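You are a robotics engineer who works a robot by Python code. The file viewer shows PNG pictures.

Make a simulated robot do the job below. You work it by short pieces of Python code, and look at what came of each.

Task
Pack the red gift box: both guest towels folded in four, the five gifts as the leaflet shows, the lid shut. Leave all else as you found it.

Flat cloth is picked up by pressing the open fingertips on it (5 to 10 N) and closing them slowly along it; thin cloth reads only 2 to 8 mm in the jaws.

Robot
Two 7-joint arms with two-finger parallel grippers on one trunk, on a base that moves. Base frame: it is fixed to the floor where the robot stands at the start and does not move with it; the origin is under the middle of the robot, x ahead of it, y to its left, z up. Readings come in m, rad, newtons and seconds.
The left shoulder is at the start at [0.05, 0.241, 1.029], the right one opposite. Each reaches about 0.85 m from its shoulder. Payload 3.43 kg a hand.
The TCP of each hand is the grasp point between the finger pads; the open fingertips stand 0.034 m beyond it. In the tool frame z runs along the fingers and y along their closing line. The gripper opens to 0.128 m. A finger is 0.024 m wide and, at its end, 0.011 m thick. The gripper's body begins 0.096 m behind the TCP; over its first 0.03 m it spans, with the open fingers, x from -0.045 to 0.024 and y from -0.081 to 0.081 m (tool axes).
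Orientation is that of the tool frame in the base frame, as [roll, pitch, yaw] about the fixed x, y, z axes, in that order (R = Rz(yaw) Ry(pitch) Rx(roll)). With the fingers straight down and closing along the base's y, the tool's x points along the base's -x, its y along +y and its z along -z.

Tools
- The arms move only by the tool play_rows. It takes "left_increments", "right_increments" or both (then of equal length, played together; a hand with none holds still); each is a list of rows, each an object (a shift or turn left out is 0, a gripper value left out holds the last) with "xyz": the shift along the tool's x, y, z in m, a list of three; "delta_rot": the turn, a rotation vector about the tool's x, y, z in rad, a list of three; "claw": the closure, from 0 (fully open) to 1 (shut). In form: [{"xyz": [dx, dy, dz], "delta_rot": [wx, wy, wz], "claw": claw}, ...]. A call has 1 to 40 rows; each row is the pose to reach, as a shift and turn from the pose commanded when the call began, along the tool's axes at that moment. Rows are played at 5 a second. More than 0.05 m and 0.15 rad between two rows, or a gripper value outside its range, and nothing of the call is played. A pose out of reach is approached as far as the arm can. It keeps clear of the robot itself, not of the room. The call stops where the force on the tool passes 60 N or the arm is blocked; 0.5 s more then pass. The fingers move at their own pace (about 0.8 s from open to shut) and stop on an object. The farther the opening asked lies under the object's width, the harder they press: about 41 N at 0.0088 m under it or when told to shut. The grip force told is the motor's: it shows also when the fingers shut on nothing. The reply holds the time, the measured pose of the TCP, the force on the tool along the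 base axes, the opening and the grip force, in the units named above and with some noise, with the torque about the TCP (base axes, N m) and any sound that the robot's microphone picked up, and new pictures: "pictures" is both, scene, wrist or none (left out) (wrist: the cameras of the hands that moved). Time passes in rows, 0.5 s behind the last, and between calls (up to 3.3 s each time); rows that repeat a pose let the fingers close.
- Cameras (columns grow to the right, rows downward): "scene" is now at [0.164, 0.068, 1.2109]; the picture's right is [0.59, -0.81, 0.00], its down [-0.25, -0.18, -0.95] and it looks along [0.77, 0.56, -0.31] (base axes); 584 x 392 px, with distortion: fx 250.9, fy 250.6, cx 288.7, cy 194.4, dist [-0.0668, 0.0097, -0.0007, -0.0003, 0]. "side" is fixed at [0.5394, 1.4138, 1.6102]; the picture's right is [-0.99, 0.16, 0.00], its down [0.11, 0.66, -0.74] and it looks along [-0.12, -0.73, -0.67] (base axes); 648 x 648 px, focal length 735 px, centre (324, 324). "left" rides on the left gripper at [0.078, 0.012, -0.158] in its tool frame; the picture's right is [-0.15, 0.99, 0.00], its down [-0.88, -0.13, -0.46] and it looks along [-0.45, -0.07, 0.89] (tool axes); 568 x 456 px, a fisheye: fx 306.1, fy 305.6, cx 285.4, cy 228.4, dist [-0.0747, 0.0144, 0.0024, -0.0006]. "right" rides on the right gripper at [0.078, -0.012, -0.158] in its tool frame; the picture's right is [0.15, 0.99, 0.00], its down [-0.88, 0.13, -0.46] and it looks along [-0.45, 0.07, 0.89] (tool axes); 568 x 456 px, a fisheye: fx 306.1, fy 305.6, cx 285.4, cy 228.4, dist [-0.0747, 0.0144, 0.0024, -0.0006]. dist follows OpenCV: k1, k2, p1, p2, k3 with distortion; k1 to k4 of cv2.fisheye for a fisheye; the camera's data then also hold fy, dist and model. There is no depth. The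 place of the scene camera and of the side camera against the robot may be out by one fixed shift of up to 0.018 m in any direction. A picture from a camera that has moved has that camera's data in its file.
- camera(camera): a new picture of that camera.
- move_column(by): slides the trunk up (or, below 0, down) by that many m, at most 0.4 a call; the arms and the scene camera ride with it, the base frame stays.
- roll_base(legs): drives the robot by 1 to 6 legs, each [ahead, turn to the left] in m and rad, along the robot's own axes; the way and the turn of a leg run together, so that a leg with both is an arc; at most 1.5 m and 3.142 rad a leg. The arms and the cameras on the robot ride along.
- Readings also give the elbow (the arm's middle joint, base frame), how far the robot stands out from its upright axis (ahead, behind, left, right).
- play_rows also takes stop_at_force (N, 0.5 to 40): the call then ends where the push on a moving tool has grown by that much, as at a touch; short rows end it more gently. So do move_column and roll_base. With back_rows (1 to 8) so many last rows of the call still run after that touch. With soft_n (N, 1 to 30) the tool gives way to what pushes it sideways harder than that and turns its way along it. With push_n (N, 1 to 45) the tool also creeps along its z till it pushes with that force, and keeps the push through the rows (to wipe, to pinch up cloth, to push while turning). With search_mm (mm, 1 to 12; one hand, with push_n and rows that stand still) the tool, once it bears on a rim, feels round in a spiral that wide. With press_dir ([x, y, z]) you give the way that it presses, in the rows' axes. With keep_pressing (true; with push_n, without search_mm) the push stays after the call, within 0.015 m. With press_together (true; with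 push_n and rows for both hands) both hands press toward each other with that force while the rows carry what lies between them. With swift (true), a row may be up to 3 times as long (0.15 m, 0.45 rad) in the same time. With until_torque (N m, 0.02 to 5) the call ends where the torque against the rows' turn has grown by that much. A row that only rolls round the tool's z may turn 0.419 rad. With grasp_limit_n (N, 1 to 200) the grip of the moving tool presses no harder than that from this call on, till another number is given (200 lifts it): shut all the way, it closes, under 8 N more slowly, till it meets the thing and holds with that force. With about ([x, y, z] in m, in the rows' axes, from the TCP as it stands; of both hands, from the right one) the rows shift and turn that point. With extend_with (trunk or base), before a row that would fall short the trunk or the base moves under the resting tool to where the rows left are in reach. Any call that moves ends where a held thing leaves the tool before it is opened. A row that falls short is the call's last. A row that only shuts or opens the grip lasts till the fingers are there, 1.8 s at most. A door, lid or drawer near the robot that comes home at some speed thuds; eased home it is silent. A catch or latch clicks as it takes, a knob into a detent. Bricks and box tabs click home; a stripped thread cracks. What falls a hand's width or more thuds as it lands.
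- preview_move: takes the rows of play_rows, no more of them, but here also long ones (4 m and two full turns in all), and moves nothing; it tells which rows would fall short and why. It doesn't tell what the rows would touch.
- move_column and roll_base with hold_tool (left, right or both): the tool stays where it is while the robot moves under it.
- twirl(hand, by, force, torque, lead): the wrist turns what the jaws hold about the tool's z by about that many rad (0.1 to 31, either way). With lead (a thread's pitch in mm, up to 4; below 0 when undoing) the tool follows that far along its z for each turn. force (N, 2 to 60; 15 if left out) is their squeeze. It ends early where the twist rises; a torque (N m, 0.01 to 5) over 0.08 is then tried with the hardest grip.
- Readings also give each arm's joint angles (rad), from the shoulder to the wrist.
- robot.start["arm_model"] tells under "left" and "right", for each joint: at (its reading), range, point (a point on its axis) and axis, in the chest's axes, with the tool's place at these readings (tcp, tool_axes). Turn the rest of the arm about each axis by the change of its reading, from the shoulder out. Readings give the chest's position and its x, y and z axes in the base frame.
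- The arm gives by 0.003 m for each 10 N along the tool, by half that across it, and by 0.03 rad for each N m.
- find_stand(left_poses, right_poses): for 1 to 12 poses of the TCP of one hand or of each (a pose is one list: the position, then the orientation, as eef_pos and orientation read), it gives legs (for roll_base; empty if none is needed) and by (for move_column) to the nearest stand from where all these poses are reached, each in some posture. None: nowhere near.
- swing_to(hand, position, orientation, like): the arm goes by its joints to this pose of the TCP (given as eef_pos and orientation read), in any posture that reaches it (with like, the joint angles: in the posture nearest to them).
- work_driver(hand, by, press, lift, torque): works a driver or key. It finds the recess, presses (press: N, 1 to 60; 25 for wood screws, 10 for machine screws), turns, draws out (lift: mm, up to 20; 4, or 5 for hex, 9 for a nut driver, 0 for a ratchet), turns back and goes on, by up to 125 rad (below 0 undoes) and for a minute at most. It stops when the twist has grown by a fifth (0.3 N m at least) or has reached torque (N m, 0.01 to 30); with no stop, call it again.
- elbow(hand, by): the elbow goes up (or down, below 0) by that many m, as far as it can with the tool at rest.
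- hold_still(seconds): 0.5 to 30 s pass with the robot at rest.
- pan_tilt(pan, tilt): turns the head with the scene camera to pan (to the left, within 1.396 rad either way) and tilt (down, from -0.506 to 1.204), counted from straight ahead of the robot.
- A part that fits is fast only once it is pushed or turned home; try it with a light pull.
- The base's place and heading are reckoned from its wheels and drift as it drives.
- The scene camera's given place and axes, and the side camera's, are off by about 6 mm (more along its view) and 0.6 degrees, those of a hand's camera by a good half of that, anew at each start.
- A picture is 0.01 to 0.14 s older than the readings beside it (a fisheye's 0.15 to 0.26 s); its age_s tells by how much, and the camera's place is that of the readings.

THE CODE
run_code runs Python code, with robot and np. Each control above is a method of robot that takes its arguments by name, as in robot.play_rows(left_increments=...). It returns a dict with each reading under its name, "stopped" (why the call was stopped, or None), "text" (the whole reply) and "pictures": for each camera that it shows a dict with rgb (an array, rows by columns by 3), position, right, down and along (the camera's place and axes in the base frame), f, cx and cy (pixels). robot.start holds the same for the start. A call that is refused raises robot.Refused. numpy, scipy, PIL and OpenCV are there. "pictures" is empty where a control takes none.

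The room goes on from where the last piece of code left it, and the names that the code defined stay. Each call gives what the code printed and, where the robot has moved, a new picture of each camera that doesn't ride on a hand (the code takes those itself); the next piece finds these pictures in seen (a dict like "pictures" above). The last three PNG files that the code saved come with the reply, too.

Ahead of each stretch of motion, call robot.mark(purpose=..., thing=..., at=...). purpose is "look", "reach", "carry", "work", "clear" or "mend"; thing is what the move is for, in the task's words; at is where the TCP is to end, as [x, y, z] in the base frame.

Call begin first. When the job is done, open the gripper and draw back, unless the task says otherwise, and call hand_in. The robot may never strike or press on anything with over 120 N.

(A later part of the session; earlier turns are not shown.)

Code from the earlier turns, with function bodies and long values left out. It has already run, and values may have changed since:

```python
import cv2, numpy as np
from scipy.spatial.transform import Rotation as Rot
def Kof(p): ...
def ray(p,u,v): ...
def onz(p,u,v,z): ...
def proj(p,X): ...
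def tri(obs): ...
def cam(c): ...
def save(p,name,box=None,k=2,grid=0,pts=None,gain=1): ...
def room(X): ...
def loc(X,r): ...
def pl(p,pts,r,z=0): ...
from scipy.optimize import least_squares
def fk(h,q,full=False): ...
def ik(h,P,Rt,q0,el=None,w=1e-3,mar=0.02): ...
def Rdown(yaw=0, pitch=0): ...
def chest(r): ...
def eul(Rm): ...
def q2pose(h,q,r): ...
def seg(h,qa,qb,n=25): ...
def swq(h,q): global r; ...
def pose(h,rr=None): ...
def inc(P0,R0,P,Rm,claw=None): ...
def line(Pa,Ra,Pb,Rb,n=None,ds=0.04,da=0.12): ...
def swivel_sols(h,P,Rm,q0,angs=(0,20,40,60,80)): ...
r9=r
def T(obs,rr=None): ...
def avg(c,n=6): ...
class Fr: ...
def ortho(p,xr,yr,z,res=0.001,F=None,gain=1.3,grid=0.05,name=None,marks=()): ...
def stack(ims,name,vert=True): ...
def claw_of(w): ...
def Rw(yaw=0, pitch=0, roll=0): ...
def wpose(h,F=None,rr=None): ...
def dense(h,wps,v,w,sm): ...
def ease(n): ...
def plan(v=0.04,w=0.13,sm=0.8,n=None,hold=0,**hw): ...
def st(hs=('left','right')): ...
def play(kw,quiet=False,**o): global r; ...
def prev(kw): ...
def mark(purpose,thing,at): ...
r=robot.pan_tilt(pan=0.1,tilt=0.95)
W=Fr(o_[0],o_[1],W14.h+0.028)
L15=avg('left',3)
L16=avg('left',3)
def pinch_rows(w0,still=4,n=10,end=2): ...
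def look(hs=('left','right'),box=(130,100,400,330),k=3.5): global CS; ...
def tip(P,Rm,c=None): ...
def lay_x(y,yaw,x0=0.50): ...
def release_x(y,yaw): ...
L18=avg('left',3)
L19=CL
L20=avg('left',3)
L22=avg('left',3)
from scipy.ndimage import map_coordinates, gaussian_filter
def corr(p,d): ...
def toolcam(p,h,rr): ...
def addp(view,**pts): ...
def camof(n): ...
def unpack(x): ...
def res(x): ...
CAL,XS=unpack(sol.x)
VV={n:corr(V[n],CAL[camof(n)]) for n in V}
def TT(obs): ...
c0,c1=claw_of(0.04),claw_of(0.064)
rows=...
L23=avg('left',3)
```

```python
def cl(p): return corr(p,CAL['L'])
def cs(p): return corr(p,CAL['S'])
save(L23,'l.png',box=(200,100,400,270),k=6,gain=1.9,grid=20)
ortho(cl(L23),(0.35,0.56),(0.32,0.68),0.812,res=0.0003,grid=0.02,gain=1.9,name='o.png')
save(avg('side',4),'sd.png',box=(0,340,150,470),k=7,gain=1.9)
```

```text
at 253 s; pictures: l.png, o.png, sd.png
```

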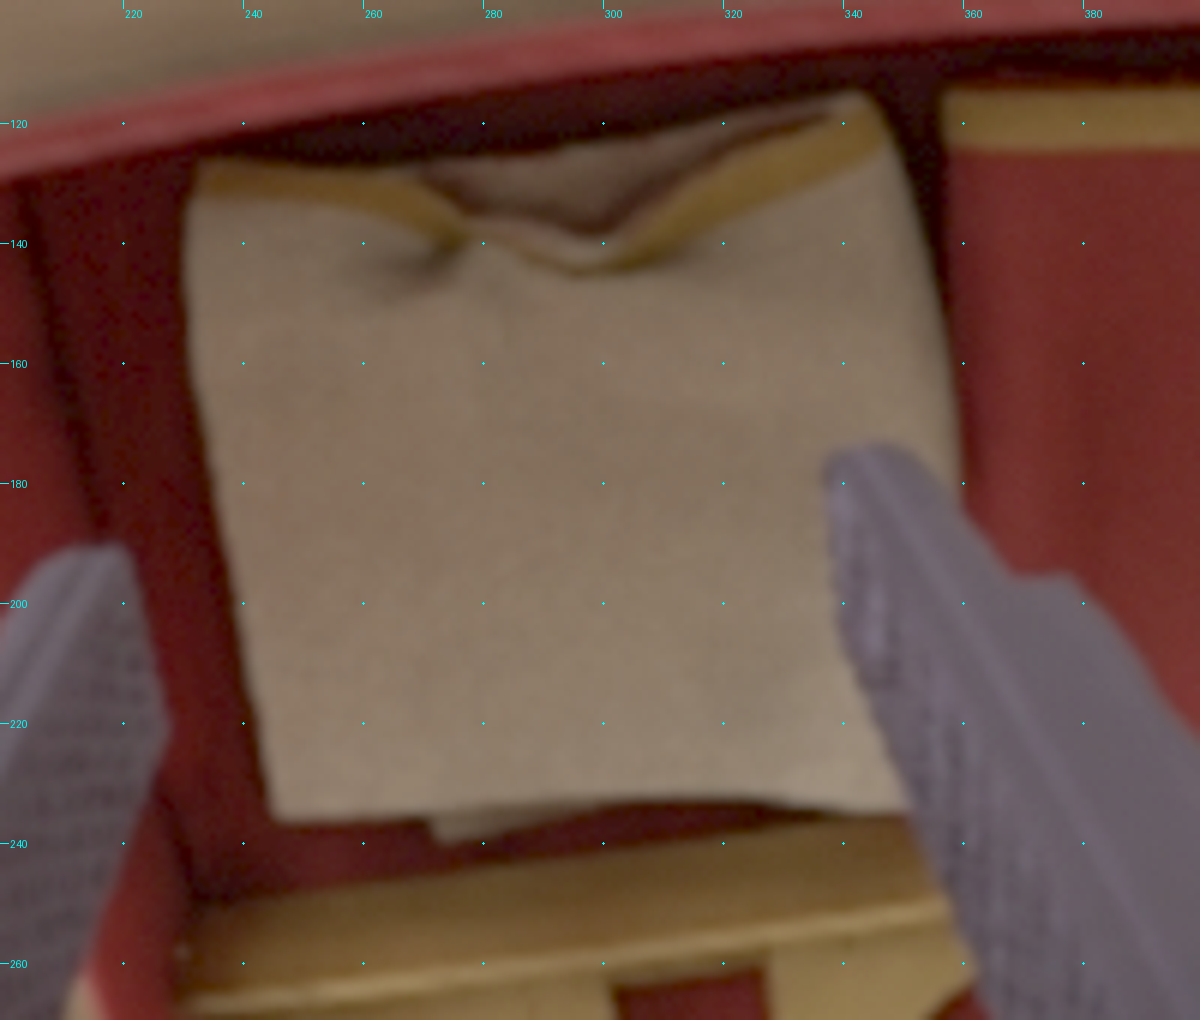

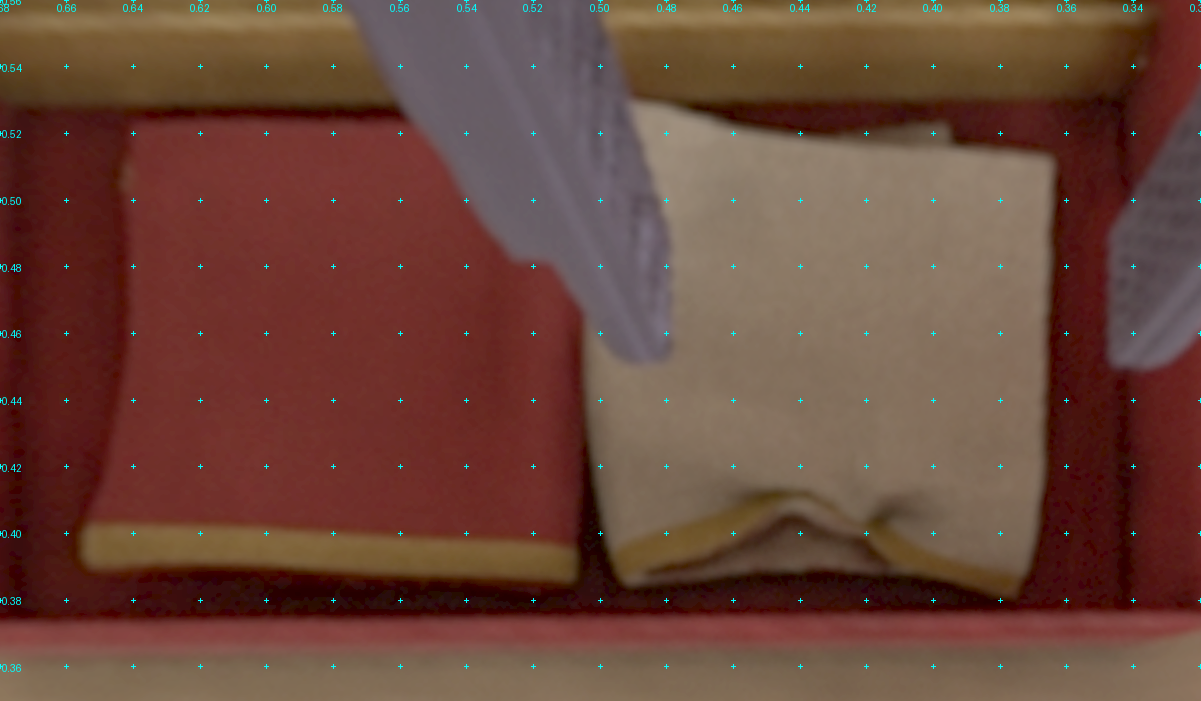

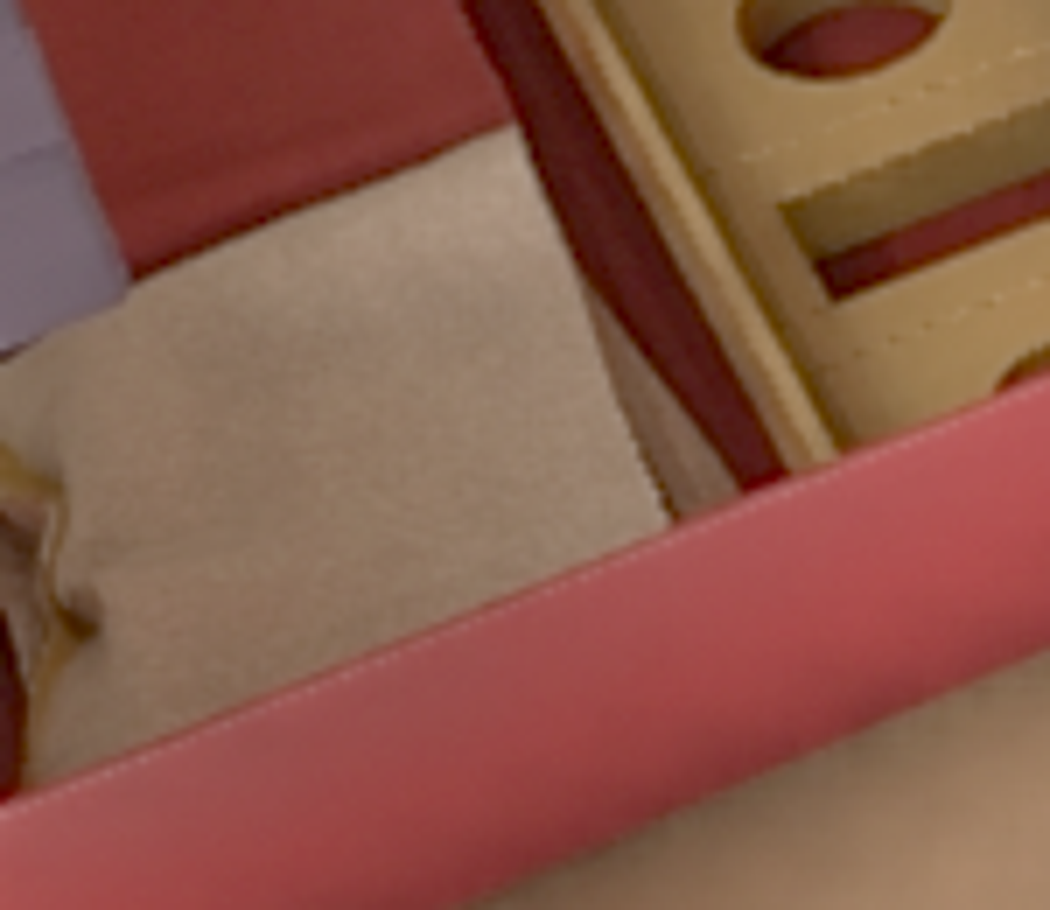

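```python
for n,uv in [('L19',(433,100)),('L19',(436,180)),('L19',(430,265)),('L20',(500,80)),('L20',(503,150)),('L20',(494,250)),('S18',(58,130)),('S18',(35,156)),('S18',(0,196)),('SD',(100,229)),('SD',(10,256))]:
    print(n,W.w(onz(VV[n],*uv,0.80)).round(3))
for n,uv in [('L15',(528,100)),('SD',(225,328))]: print('back',W.w(onz(VV[n],*uv,0.80)).round(3))
ims=[ortho(VV['L19'],(0.40,0.60),(0.66,0.86),0.857,res=0.0003,grid=0.02,gain=1.6),ortho(cl(L23),(0.24,0.36),(0.28,0.48),0.846,res=0.0003,grid=0.02,gain=1.4)]
stack(ims,'o.png',vert=False)
stack([ortho(VV[n],(0.53,0.65),(0.33,0.69),0.8235,res=0.0003,grid=0.02,gain=1.6) for n in ('L18','L22','SD')],'o2.png')
def reach(xb,yb,psi,P,Rm):
    F=Fr(xb,yb,psi); p=F.w(P)-[0,0,1.22]; out=[]
    for a_,q,e,el in swivel_sols('left',p,F.R.T@Rm,np.array([1.1,0.8,-1.2,1.6,1.2,-1.6,1.5]),angs=(75,)):
        out.append((q.round(2).tolist(),round(e,4),F.b(el).round(2).tolist()))
    return out
for yb in (0.17,0.2):
  print(yb)
  for nm,P,yaw in [('tin',[0.552,0.766,0.872],1.57),('tin up',[0.552,0.766,0.96],1.57),('h1',[0.588,0.646,0.875],1.57),('pink',[0.284,0.42,0.86],-1.15),('h2',[0.588,0.578,0.865],-1.57),('jar',[0.446,0.75,0.87],1.57),('nuts',[0.595,0.267,0.86],0.6),('candle',[0.303,0.317,0.865],-1.57),('h5',[0.588,0.374,0.87],-1.57)]:
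    print(nm,reach(0.03,yb,0,P,Rw(yaw)))
```

```text
L19 [0.407 0.845 0.8  ]
L19 [0.516 0.848 0.8  ]
L19 [0.657 0.852 0.8  ]
L20 [0.359 0.844 0.8  ]
L20 [0.479 0.852 0.8  ]
L20 [0.681 0.87  0.8  ]
S18 [0.74 0.87 0.8 ]
S18 [0.613 0.866 0.8  ]
S18 [0.454 0.863 0.8  ]
SD [0.666 0.857 0.8  ]
SD [0.5   0.857 0.8  ]
back [0.741 0.266 0.8  ]
back [0.747 0.479 0.8  ]
0.17
tin [([1.19, 0.85, -1.07, 0.5, 1.27, -1.45, 1.17], np.float64(0.0), [0.29, 0.63, -0.07])]
tin up [([1.36, 0.94, -1.17, 0.65, 1.31, -1.62, 1.24], np.float64(0.0), [0.27, 0.65, -0.03])]
h1 [([1.15, 0.82, -1.1, 0.87, 1.25, -1.51, 1.56], np.float64(0.0), [0.29, 0.63, -0.08])]
pink [([0.36, 1.13, -0.85, 2.47, 0.97, -1.63, -0.01], np.float64(0.0001), [0.14, 0.69, -0.13])]
h2 [([1.11, 0.79, -1.11, 1.05, 1.24, -1.51, -1.37], np.float64(0.0), [0.29, 0.62, -0.09])]
jar [([0.46, 1.19, -0.41, 1.29, 1.23, -1.55, 1.45], np.float64(0.0), [0.15, 0.7, -0.1])]
nuts [([1.23, 0.24, -1.37, 1.04, 1.23, -1.5, 1.38], np.float64(0.0), [0.37, 0.46, -0.1])]
candle [([0.98, 0.78, -1.47, 2.36, 1.05, -1.63, -0.03], np.float64(0.0), [0.28, 0.62, -0.13])]
h5 [([1.19, 0.51, -1.29, 1.23, 1.23, -1.54, -0.9], np.float64(0.0), [0.34, 0.55, -0.1])]
0.2
tin [([1.11, 0.91, -1.02, 0.73, 1.26, -1.48, 1.33], np.float64(0.0), [0.27, 0.68, -0.08])]
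tin up [([1.31, 0.99, -1.13, 0.84, 1.31, -1.64, 1.38], np.float64(0.0), [0.26, 0.69, -0.04])]
h1 [([1.13, 0.82, -1.1, 0.97, 1.25, -1.52, 1.66], np.float64(0.0), [0.29, 0.65, -0.09])]
pink [([0.62, 1.06, -1.13, 2.47, 0.98, -1.63, 0.13], np.float64(0.0001), [0.18, 0.7, -0.13])]
h2 [([1.11, 0.77, -1.13, 1.11, 1.23, -1.52, -1.29], np.float64(0.0), [0.3, 0.64, -0.1])]
jar [([0.42, 1.19, -0.39, 1.4, 1.22, -1.56, 1.55], np.float64(0.0), [0.15, 0.73, -0.1])]
nuts [([1.25, 0.15, -1.39, 0.98, 1.24, -1.5, 1.41], np.float64(0.0), [0.37, 0.47, -0.09])]
candle [([1.05, 0.67, -1.54, 2.32, 1.07, -1.63, 0.05], np.float64(0.0), [0.3, 0.62, -0.13])]
h5 [([1.21, 0.45, -1.31, 1.21, 1.23, -1.54, -0.85], np.float64(0.0), [0.35, 0.56, -0.1])]
at 253 s; pictures: o.png, o2.png
```

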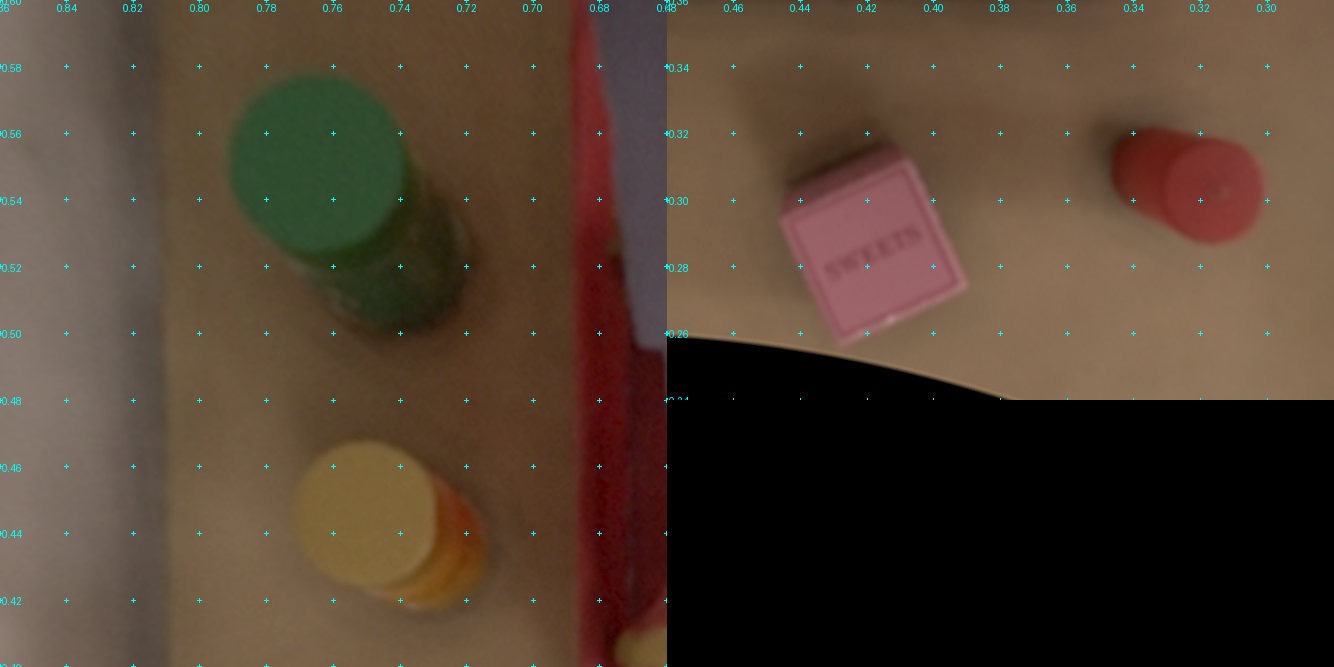

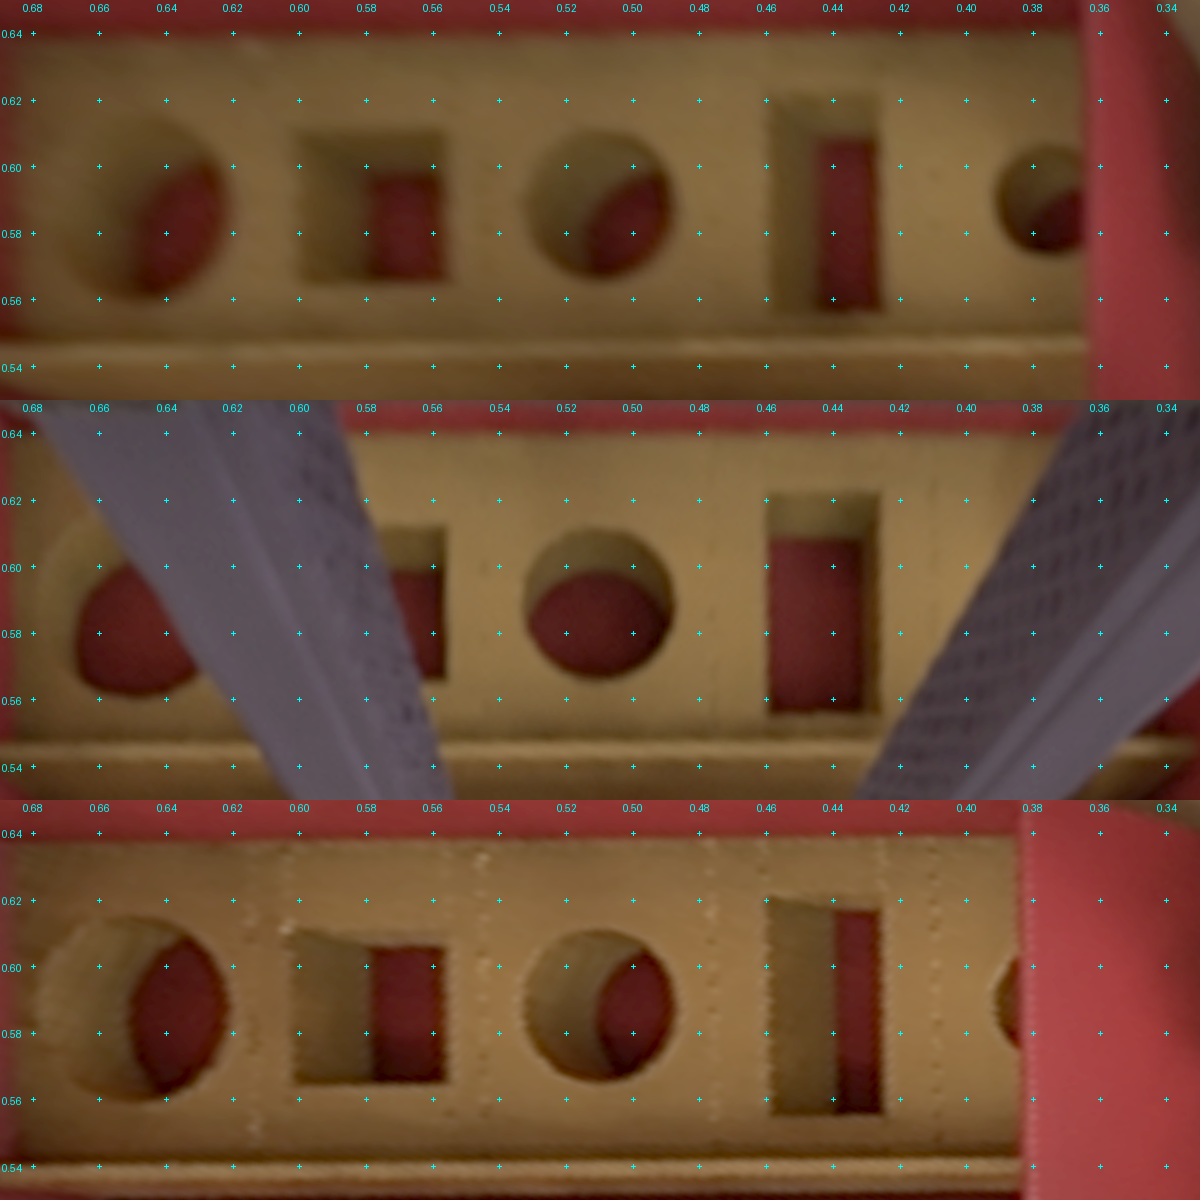

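```python
def sim(legs,x=0,y=0,h=0):
    out=[]
    for d,t in legs:
        for i in range(20):
            x+=d/20*np.cos(h+t/40);y+=d/20*np.sin(h+t/40);h+=t/20;out.append((x,y,h))
    return np.array(out)
legs=[[-0.20,-0.45],[-0.10,0.45],[0.09,0.70],[0.26,-0.70]]
tr=sim(legs); print(tr[19::20])
for nm,p in dict(lhand=(0.47,0.49),lel=(0.14,0.61),rhand=(0.42,-0.3),rel=(0.14,-0.61),trunkR=(0.15,-0.18),trunkL=(0.15,0.18),back=(-0.28,0)).items():
    X=tr[:,0]+p[0]*np.cos(tr[:,2])-p[1]*np.sin(tr[:,2]);Y=tr[:,1]+p[0]*np.sin(tr[:,2])+p[1]*np.cos(tr[:,2])
    print(nm,X.min().round(3),X.max().round(3),Y.min().round(3),Y.max().round(3))
F9=Fr(*r9['robot x, y, heading'])
for nm,p in dict(drawer=(4.56,0.73),bin=(4.85,0.38),freezer=(3.18,0.5),fz2=(3.1,-0.14)).items(): print(nm,W.w(F9.b([*p,0])).round(2))
print(r['robot x, y, heading'],W.w([*r['robot x, y, heading'][:2],0]),r['robot x, y, heading'][2]-W.h)
```

```text
[[-0.1933  0.0442 -0.45  ]
 [-0.29    0.0664 -0.    ]
 [-0.2072  0.0966  0.7   ]
 [ 0.0321  0.184  -0.    ]]
lhand -0.163 0.502 0.281 0.794
lel -0.493 0.198 0.533 0.804
rhand 0.054 0.452 -0.409 0.138
rel -0.333 0.293 -0.619 -0.28
trunkR -0.14 0.182 -0.198 0.056
trunkL -0.208 0.182 0.141 0.384
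back -0.57 -0.248 -0.084 0.184
drawer [-0.76  0.41  0.  ]
bin [-0.39  0.67  0.  ]
freezer [-0.64 -0.99  0.  ]
fz2 [-0.01 -1.12  0.  ]
[0.9041, 1.2396, -2.713] [ 0.0016 -0.0004  0.    ] 0.0009999999999998899
at 253 s; pictures: none, as the robot has not moved
```

```python
mark("reach","the green tin, first of the five gifts",[0.45,0.61,0.975])
r=robot.roll_base(legs=[[-0.20,-0.45],[-0.10,0.45],[0.09,0.70],[0.255,-0.70]])
print(r['stopped'],r.get('cut short'),W.w([*r['robot x, y, heading'][:2],0]),r['robot x, y, heading'][2]-W.h)
r=robot.pan_tilt(pan=0.45,tilt=0.85)
st()
L24=avg('left',4);S24=avg('scene',4);r24=r
save(L24,'l.png',k=2.4,gain=1.6,grid=20)
stack([ortho(p,(0.5,0.66),(0.31,0.71),0.8235,res=0.0003,grid=0.02,gain=1.6) for p in (cl(L24),cs(S24))],'o2.png')
```

```text
None None [0.0283 0.1717 0.    ] 0.008999999999999897
t 261.7 stopped None {}
  left P [0.4481 0.5966 0.9741] yaw -0.002 z [ 0.001  0.001 -1.   ] w 0.078 gf 0.1 F [0.9 0.6 0.1] q [ 1.24  1.31 -1.21  1.79  1.5  -1.62  0.46] el [0.17 0.71 1.2 ]
  right P [ 0.3898 -0.1236  0.98  ] yaw 0.303 z [ 0.152 -0.001 -0.988] w 0.0602 gf 0.1 F [-0.6 -0.5 -0.3] q [ 1.22  1.33 -1.22  2.33  1.39 -1.55  0.69] el [ 0.17 -0.36  1.19]
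at 262 s; pictures: scene, side, l.png, o2.png
```

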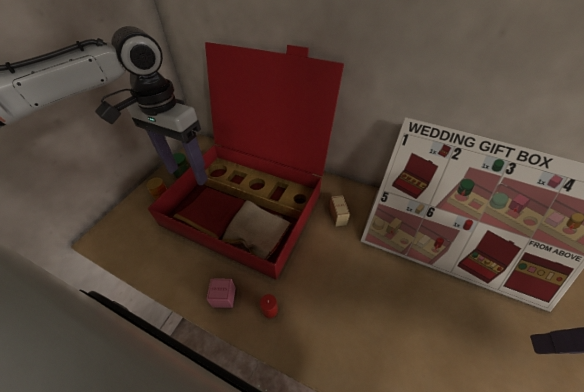

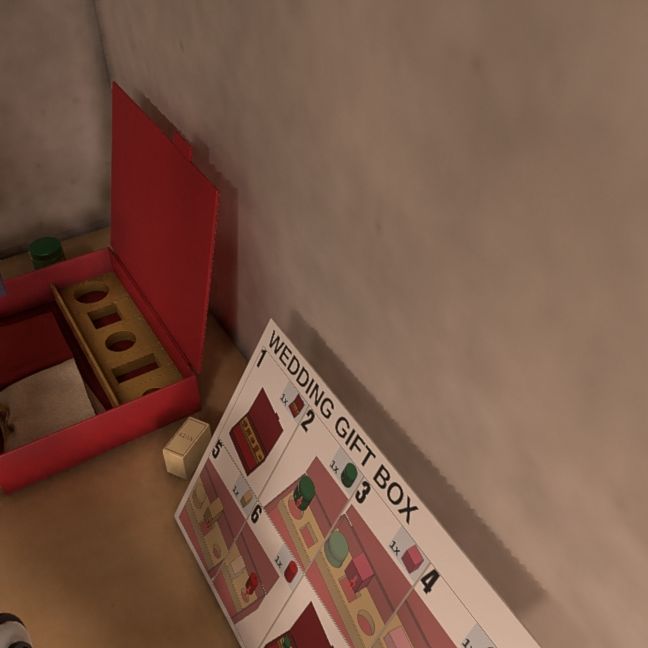

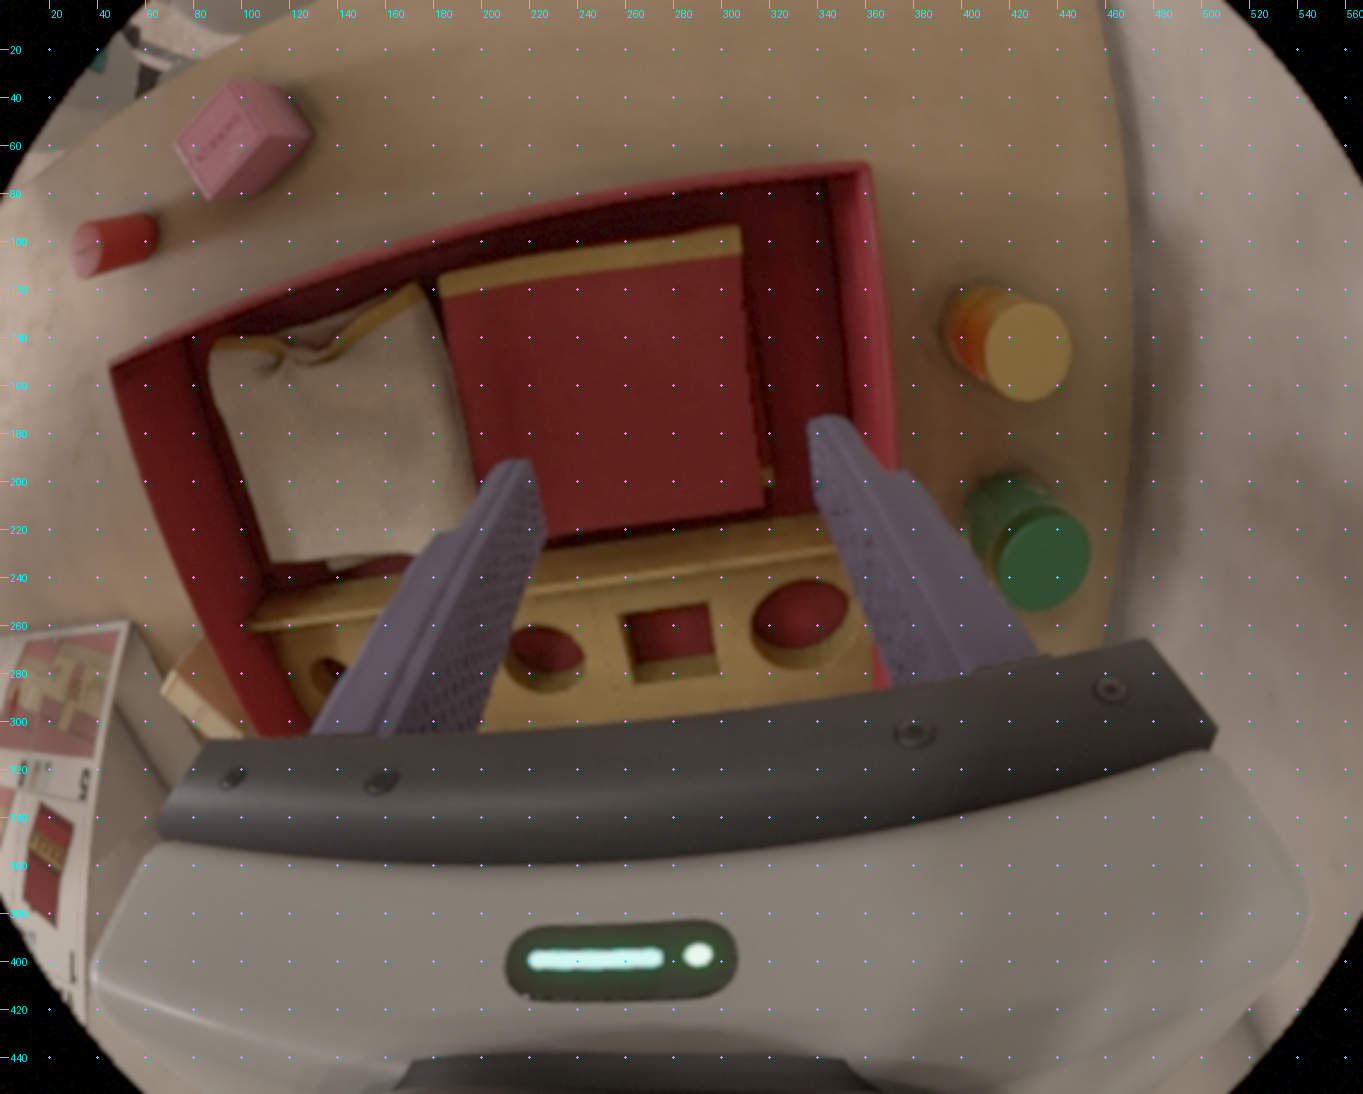

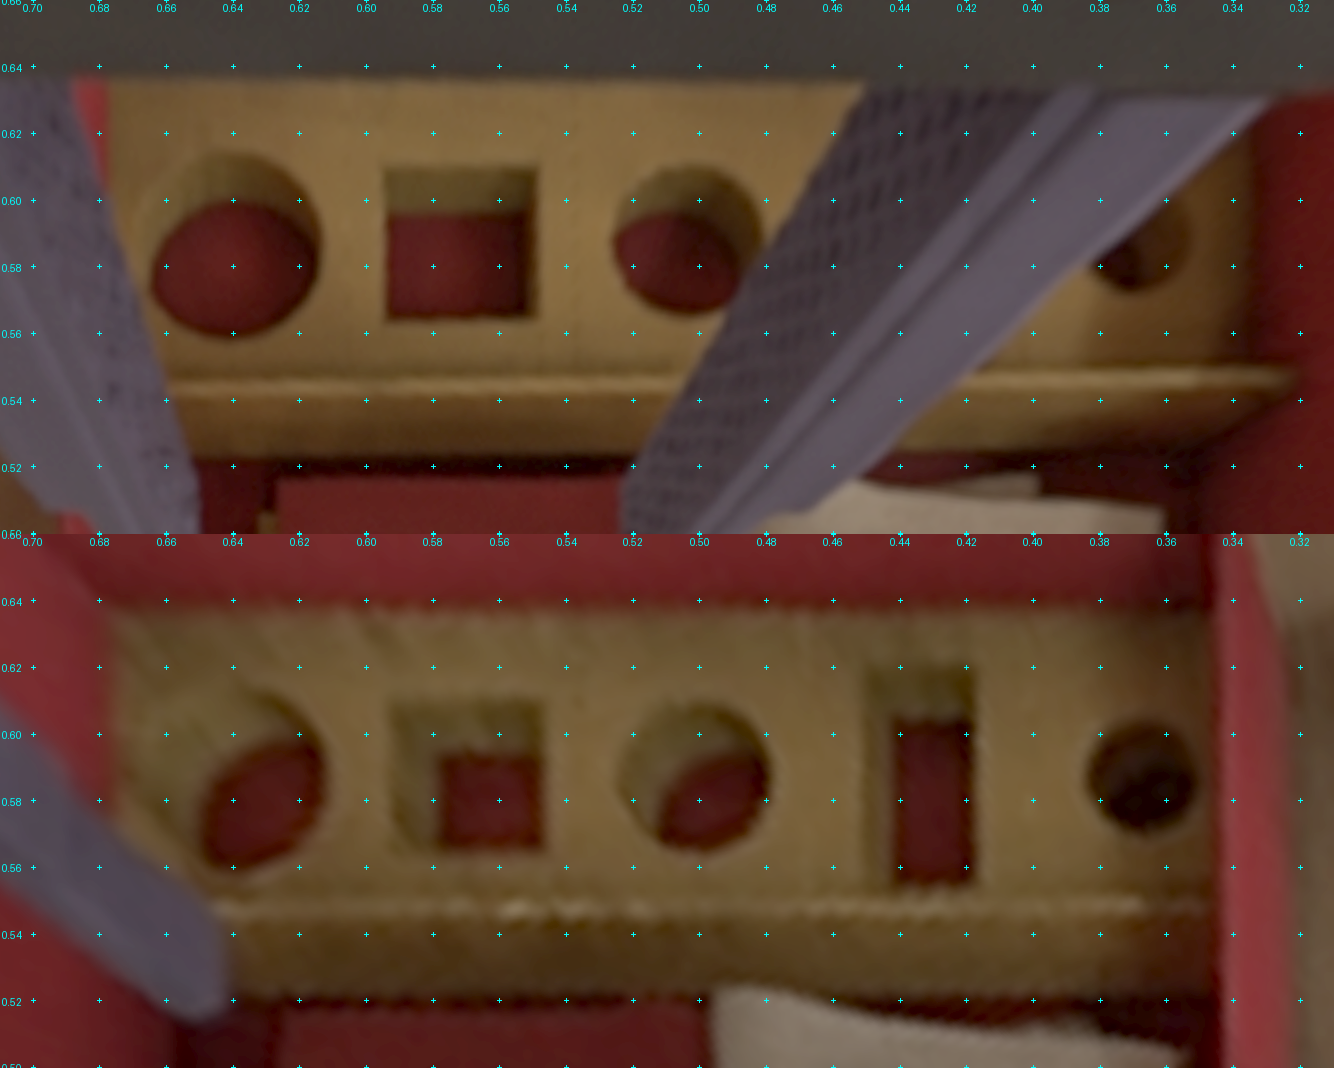

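```python
ortho(cl(L24),(0.40,0.60),(0.66,0.86),0.857,res=0.0003,grid=0.02,gain=1.6,name='o0.png')
kw=plan(v=0.04,left=[([0.53,0.745,0.955],Rw(1.3),claw_of(0.072)),([0.5505,0.759,0.915],Rw(np.pi/2),claw_of(0.072))])
if 'every' in prev(kw):
    mark("reach","the green tin",[0.5505,0.759,0.869])
    play(kw)
    L25=avg('left',4);r25=r
    ortho(cl(L25),(0.48,0.62),(0.68,0.84),0.857,res=0.0002,grid=0.01,gain=1.6,name='o.png',marks=[wpose('left')[0]])
    save(L25,'l.png',k=2,gain=1.6,grid=20)
```

```text
14 rows: every row is in reach
t 265.1 stopped None {"left joints allow a turn about the tool's z of": [4.189, -1.745]}
  left P [0.5515 0.7587 0.9138] yaw 1.570 z [ 0.003 -0.    -1.   ] w 0.0718 gf 0.1 F [-0.3 -0.4 -0.9] q [ 1.28  0.93 -1.19  0.67  1.35 -1.52  1.28] el [0.27 0.66 1.17]
at 265 s; pictures: scene, side, o0.png, o.png, l.png
```

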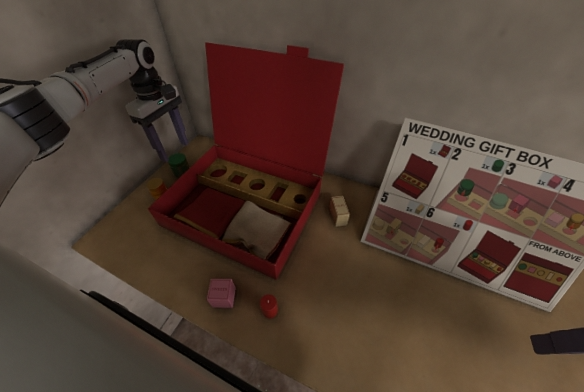

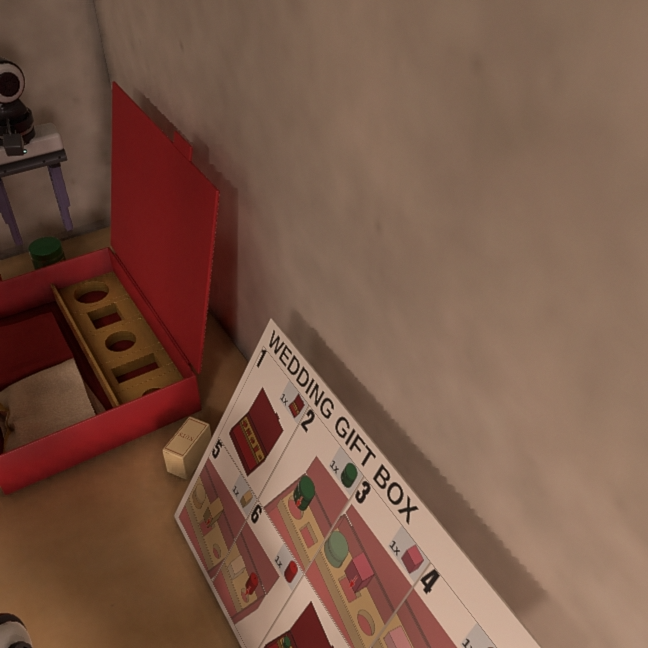

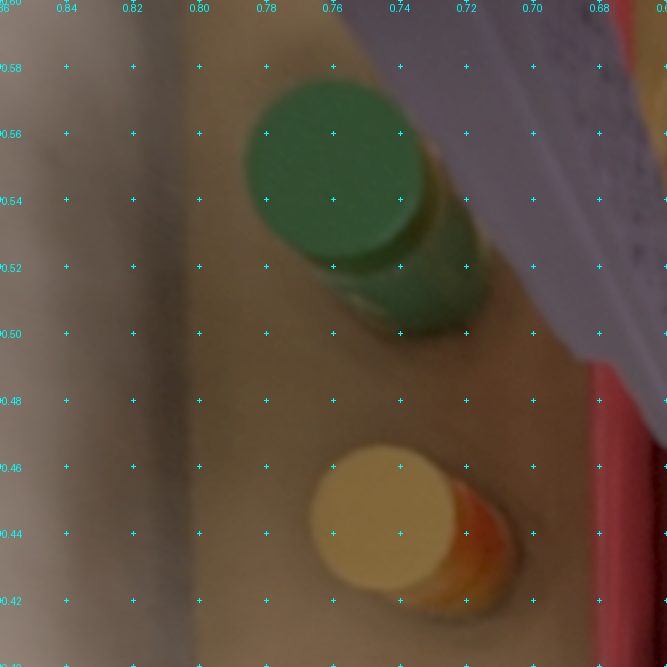

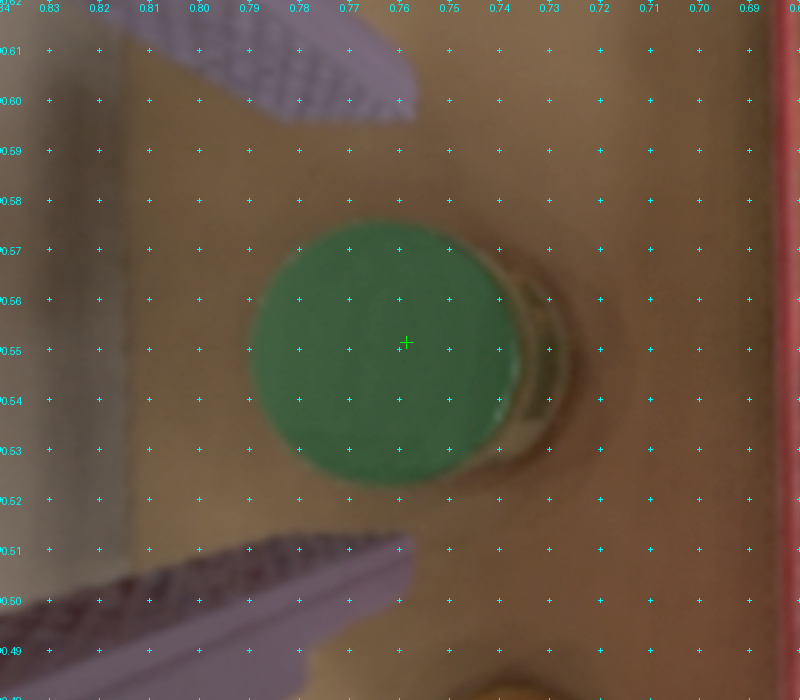

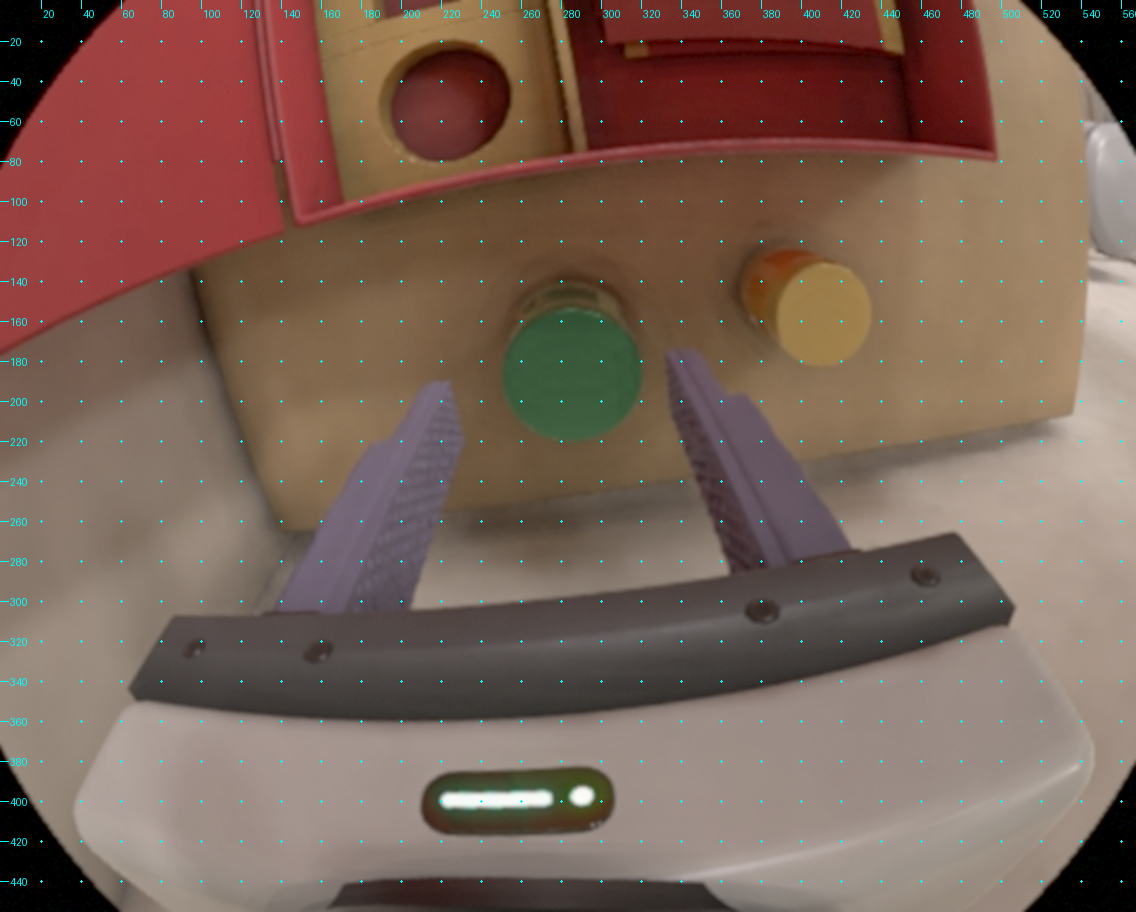

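```python
import time
def circ(x,y,z,r_,n=48):
    t=np.linspace(0,2*np.pi,n,endpoint=False); P=np.stack([x+r_*np.cos(t),y+r_*np.sin(t),np.full(n,z)],1); D=np.stack([-np.sin(t),np.cos(t),0*t],1); return P,D
def rect(x,y,z,lx,ly,yaw,n=10):
    c,s_=np.cos(yaw),np.sin(yaw); ex=np.array([c,s_,0]);ey=np.array([-s_,c,0]);o=np.array([x,y,z]);t=np.linspace(-0.38,0.38,n)[:,None]
    P=np.vstack([o+ex*lx/2+ey*ly*t,o-ex*lx/2+ey*ly*t,o+ey*ly/2+ex*lx*t,o-ey*ly/2+ex*lx*t]); D=np.vstack([np.tile(ey,(2*n,1)),np.tile(ex,(2*n,1))]); return P,D
def edges(p,Pb,Db,rad=2.5,thr=3.5):
    if '_f' not in p: p['_f']=gaussian_filter((255*(p['rgb']/255.)**0.7),(0.5,0.5,0))
    im=p['_f']; uv=proj(p,Pb); tg=proj(p,Pb+1e-4*Db)-uv; tg/=np.linalg.norm(tg,axis=1)[:,None]; nr=np.stack([-tg[:,1],tg[:,0]],1)
    s_=np.arange(-rad-1.5,rad+1.51,0.25); Q=uv[:,None]+s_[None,:,None]*nr[:,None]
    pr=np.stack([np.mean([map_coordinates(im[...,c],[Q[...,1]+o*tg[:,1:2],Q[...,0]+o*tg[:,0:1]],order=1,mode='nearest') for o in (-1,0,1)],0) for c in range(3)],-1)
    g=np.linalg.norm(pr[:,4:]-pr[:,:-4],axis=-1); sc=s_[2:-2]; g2=np.where(np.abs(sc)[None]<=rad,g,0); i=g2.argmax(1); ar=np.arange(len(i))
    ii=np.clip(i,1,len(sc)-2); a_,b_,c_=g[ar,ii-1],g[ar,ii],g[ar,ii+1]; off=sc[ii]+0.25*np.clip((a_-c_)/(2*(a_-2*b_+c_)-1e-9),-1,1)
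    raw=pr; robotc=((raw[...,2]>raw[...,1]*1.0)&(raw[...,2]>0.88*raw[...,0])).any(1)
    good=(b_>thr)&(np.abs(sc[i])<rad-0.1)&~robotc&(uv[:,0]>4)&(uv[:,0]<im.shape[1]-4)&(uv[:,1]>4)&(uv[:,1]<im.shape[0]-4)
    if p.get('model')=='fisheye': good&=uv[:,1]<(305-(uv[:,0]-90)*0.1)-4
    return uv+off[:,None]*nr,nr,good
M0=dict(hx=0.588,hy=0.503,hyaw=0.0,zI=0.8235,d1=0.138,d2=0.0688,d4=-0.068,d5=-0.1355,r1=0.0277,r3=0.0226,r5=0.0168,sq=0.046,rl=0.0655,rw=0.034,
 tx=0.549,ty=0.761,tz=0.857,tr=0.026,jx=0.4445,jy=0.744,jz=0.856,jr=0.0213,cx=0.303,cy=0.309,cz=0.847,cr=0.015,px=0.286,py=0.4115,pz=0.846,ps=0.042,pyaw=0.44,nx=0.595,ny=0.26,nz=0.8445,nl=0.061,nw=0.030,nyaw=0.59,
 ax=0.0,ay=0.007,ah=0.0)
def hole(m,k):
    d=m.get('d%d'%k,0.0); return np.array([m['hx']-d*np.sin(m['hyaw']),m['hy']+d*np.cos(m['hyaw']),m['zI']])
def feats(m):
    return dict(h1=circ(*hole(m,1),m['r1']),h3=circ(*hole(m,3),m['r3']),h5=circ(*hole(m,5),m['r5'],32),h2=rect(*hole(m,2),m['sq'],m['sq'],m['hyaw']),h4=rect(*hole(m,4),m['rl'],m['rw'],m['hyaw']),
     tin=circ(m['tx'],m['ty'],m['tz'],m['tr']),jar=circ(m['jx'],m['jy'],m['jz'],m['jr']),candle=circ(m['cx'],m['cy'],m['cz'],m['cr'],32),pink=rect(m['px'],m['py'],m['pz'],m['ps'],m['ps'],m['pyaw']),nuts=rect(m['nx'],m['ny'],m['nz'],m['nl'],m['nw'],m['nyaw']))
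def tobase(m,P,stand,vec=False):
    if stand=='A':
        Rz=Rot.from_euler('z',m['ah']).as_matrix(); c=np.array([0.55,0.5,0])
        P=P@Rz.T if vec else (P-c)@Rz.T+c+[m['ax'],m['ay'],0]
    return P@W.R.T if vec else W.b(P)
VIEWS={'L18':(L18,'A',['h2','h3','h4','pink','candle']),'L19':(L19,'A',['tin','jar','h3','h5']),'L20':(L20,'A',['h1','h3','h4','tin','jar','pink']),'L22':(L22,'A',['h3','h4','h2','tin','jar']),
 'L23':(L23,'A',['pink','candle','h5','h1']),'L15':(L15,'A',['nuts','candle']),'L16':(L16,'A',['nuts','candle']),'L24':(L24,'B',['h1','h2','h3','tin','jar','pink']),'L25':(L25,'B',['h1','tin','jar'])}
TIPS=[(toolcam(L25,'left',r25),L25,r25['left_gripper_width'])]
def fit(views,m0,free,cal0,calfree=True,iters=4,rad=3.0):
    m=dict(m0); cal=np.array(cal0,float); vn=list(views); dv={n:np.zeros(6) for n in vn}
    for it in range(iters):
        F=feats(m); obs=[]
        for n in vn:
            p,stand,fs=views[n]; q=corr(corr(p,cal),dv[n])
            for f in fs:
                e,nr,g=edges(q,tobase(m,F[f][0],stand),tobase(m,F[f][1],stand,True),rad=rad if it<2 else 1.5); obs.append((n,f,e[g],nr[g],g))
            if '_f' in q: p['_f']=q['_f']
        def un(x):
            mm=dict(m); mm.update(zip(free,x[:len(free)])); k=len(free)
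            return mm,(x[k:k+6] if calfree else cal),{n:x[k+6+6*i:k+12+6*i] for i,n in enumerate(vn)}
        def rs(x):
            mm,c,d=un(x); F=feats(mm); Q={n:corr(corr(views[n][0],c),d[n]) for n in vn}
            e=[((proj(Q[n],tobase(mm,F[f][0][g],views[n][1]))-ee)*nr).sum(1)/0.6 for n,f,ee,nr,g in obs if g.any()]
            e+=[d[n]/np.r_[[0.0003]*3,[0.0007]*3] for n in vn]
            e.append(np.array([(mm[k]-m0[k])/(0.05 if 'yaw' in k or k=='ah' else 0.01) for k in free]))
            e.append((x[len(free):len(free)+6]-(0 if calfree else cal))/np.r_[[0.003]*3,[0.007]*3])
            if calfree: e.append(tipres(c)/0.0002)
            return np.concatenate(e)
        s_=least_squares(rs,np.r_[[m[k] for k in free],cal,np.concatenate([dv[n] for n in vn])],loss='soft_l1',x_scale=1e-3,max_nfev=12)
        m,cal,dv=un(s_.x)
    return m,cal,dv,obs,np.sqrt(np.mean(rs(s_.x)**2))
# finger tips as seen in L25 (from the top view above): inner edges and the two ends of the tip
q_=cl(L25); TP=[proj(q_,W.b([x,y,0.857]))[0] for x,y in [(0.596,0.770),(0.5132,0.770),(0.598,0.7565),(0.596,0.783),(0.511,0.7572),(0.5132,0.783)]]
tl25=toolcam(L25,'left',r25)
def tipres(c):
    t=corr(tl25,c); X=np.array([t['position']+ray(t,*uv)*(0.033-t['position'][2])/ray(t,*uv)[2] for uv in TP])
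    return np.array([(X[0,1]+X[1,1])/2,X[2:,0].mean()/3])
print(tipres(CAL['L'])*[1,3])
t0=time.time()
M,calL,dv,obs,rms=fit(VIEWS,M0,list(M0),CAL['L'])
print(time.time()-t0,rms,calL,tipres(calL)*[1,3]); print({k:round(float(v),4) for k,v in M.items()})
for n in dv: print(n,dv[n],[(f,int(g.sum())) for nn,f,e,nr,g in obs if nn==n])
```

```text
[-0.0015 -0.0019]
9.796509981155396 0.6327180361796648 [ 0.0015  0.0011  0.0029  0.0009  0.011  -0.0035] [-0.0002 -0.0002]
{'hx': 0.5865, 'hy': 0.5052, 'hyaw': 0.0119, 'zI': 0.8196, 'd1': 0.1381, 'd2': 0.0682, 'd4': -0.0671, 'd5': -0.1341, 'r1': 0.028, 'r3': 0.0226, 'r5': 0.0164, 'sq': 0.0457, 'rl': 0.0656, 'rw': 0.0334, 'tx': 0.5484, 'ty': 0.7619, 'tz': 0.8523, 'tr': 0.0266, 'jx': 0.4443, 'jy': 0.7491, 'jz': 0.8484, 'jr': 0.0219, 'cx': 0.3033, 'cy': 0.3114, 'cz': 0.8469, 'cr': 0.015, 'px': 0.2834, 'py': 0.4123, 'pz': 0.8441, 'ps': 0.0438, 'pyaw': 0.4393, 'nx': 0.5964, 'ny': 0.2619, 'nz': 0.8424, 'nl': 0.0608, 'nw': 0.0284, 'nyaw': 0.5772, 'ax': 0.0002, 'ay': 0.0055, 'ah': -0.0023}
L18 [ 0.0002  0.0009 -0.     -0.001   0.0011  0.0014] [('h2', 40), ('h3', 48), ('h4', 40), ('pink', 40), ('candle', 28)]
L19 [ 0.0006 -0.0004 -0.0002  0.0009  0.0005  0.0015] [('tin', 47), ('jar', 48), ('h3', 32), ('h5', 21)]
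L20 [-0.0006  0.0001  0.001   0.0003 -0.0003 -0.0001] [('h1', 45), ('h3', 29), ('h4', 24), ('tin', 46), ('jar', 47), ('pink', 34)]
L22 [-0.0002 -0.0001  0.002  -0.     -0.0024 -0.0037] [('h3', 48), ('h4', 40), ('h2', 15), ('tin', 46), ('jar', 48)]
L23 [ 0.0001  0.0005 -0.     -0.0006 -0.0001  0.    ] [('pink', 39), ('candle', 28), ('h5', 9), ('h1', 29)]
L15 [-0.0003  0.0002 -0.     -0.0002 -0.0003 -0.0004] [('nuts', 40), ('candle', 30)]
L16 [-0.0003 -0.     -0.0001  0.0001 -0.0002 -0.    ] [('nuts', 39), ('candle', 30)]
L24 [ 0.0004 -0.     -0.0008 -0.0002  0.0005  0.0004] [('h1', 34), ('h2', 30), ('h3', 36), ('tin', 42), ('jar', 48), ('pink', 39)]
L25 [-0.0002 -0.0007 -0.      0.0006 -0.0001 -0.0007] [('h1', 46), ('tin', 47), ('jar', 47)]
at 265 s; pictures: none, as the robot has not moved
```

```python
import inspect
print(M)
st()
```

```text
{'hx': np.float64(0.586477242828363), 'hy': np.float64(0.5051857549618768), 'hyaw': np.float64(0.01185928518144889), 'zI': np.float64(0.8196262739761816), 'd1': np.float64(0.13810449928521987), 'd2': np.float64(0.06818290002404967), 'd4': np.float64(-0.06709419206966041), 'd5': np.float64(-0.13411661562089813), 'r1': np.float64(0.027969462000387448), 'r3': np.float64(0.02258356792155165), 'r5': np.float64(0.016425474184177592), 'sq': np.float64(0.045709456744743956), 'rl': np.float64(0.06555123432527678), 'rw': np.float64(0.03342015433772495), 'tx': np.float64(0.5484297094032081), 'ty': np.float64(0.7619036751170671), 'tz': np.float64(0.8523342254492731), 'tr': np.float64(0.0266340669320392), 'jx': np.float64(0.4443372483493355), 'jy': np.float64(0.7491283442293896), 'jz': np.float64(0.8484388116161108), 'jr': np.float64(0.02187198809544694), 'cx': np.float64(0.30332074745471577), 'cy': np.float64(0.31140365617579263), 'cz': np.float64(0.8468508094836379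), 'cr': np.float64(0.015018349836029473), 'px': np.float64(0.2834480681182328), 'py': np.float64(0.4122594192894424), 'pz': np.float64(0.8440816207144075), 'ps': np.float64(0.04384750871257886), 'pyaw': np.float64(0.43932468598000923), 'nx': np.float64(0.5963928609271063), 'ny': np.float64(0.26193797487507037), 'nz': np.float64(0.8423602574355513), 'nl': np.float64(0.06076389443480341), 'nw': np.float64(0.02841502847862707), 'nyaw': np.float64(0.5771536056558031), 'ax': np.float64(0.00022786413836433186), 'ay': np.float64(0.005526783503942972), 'ah': np.float64(-0.002318596723500252)}
t 265.1 stopped None {"left joints allow a turn about the tool's z of": [4.189, -1.745]}
  left P [0.5515 0.7587 0.9138] yaw 1.570 z [ 0.003 -0.    -1.   ] w 0.0718 gf 0.1 F [-0.3 -0.4 -0.9] q [ 1.28  0.93 -1.19  0.67  1.35 -1.52  1.28] el [0.27 0.66 1.17]
  right P [ 0.3897 -0.1235  0.98  ] yaw 0.303 z [ 0.152 -0.001 -0.988] w 0.0602 gf 0.0 F [ 0.3  0.3 -0.5] q [ 1.22  1.33 -1.23  2.33  1.39 -1.55  0.69] el [ 0.17 -0.36  1.19]
at 265 s; pictures: none, as the robot has not moved
```

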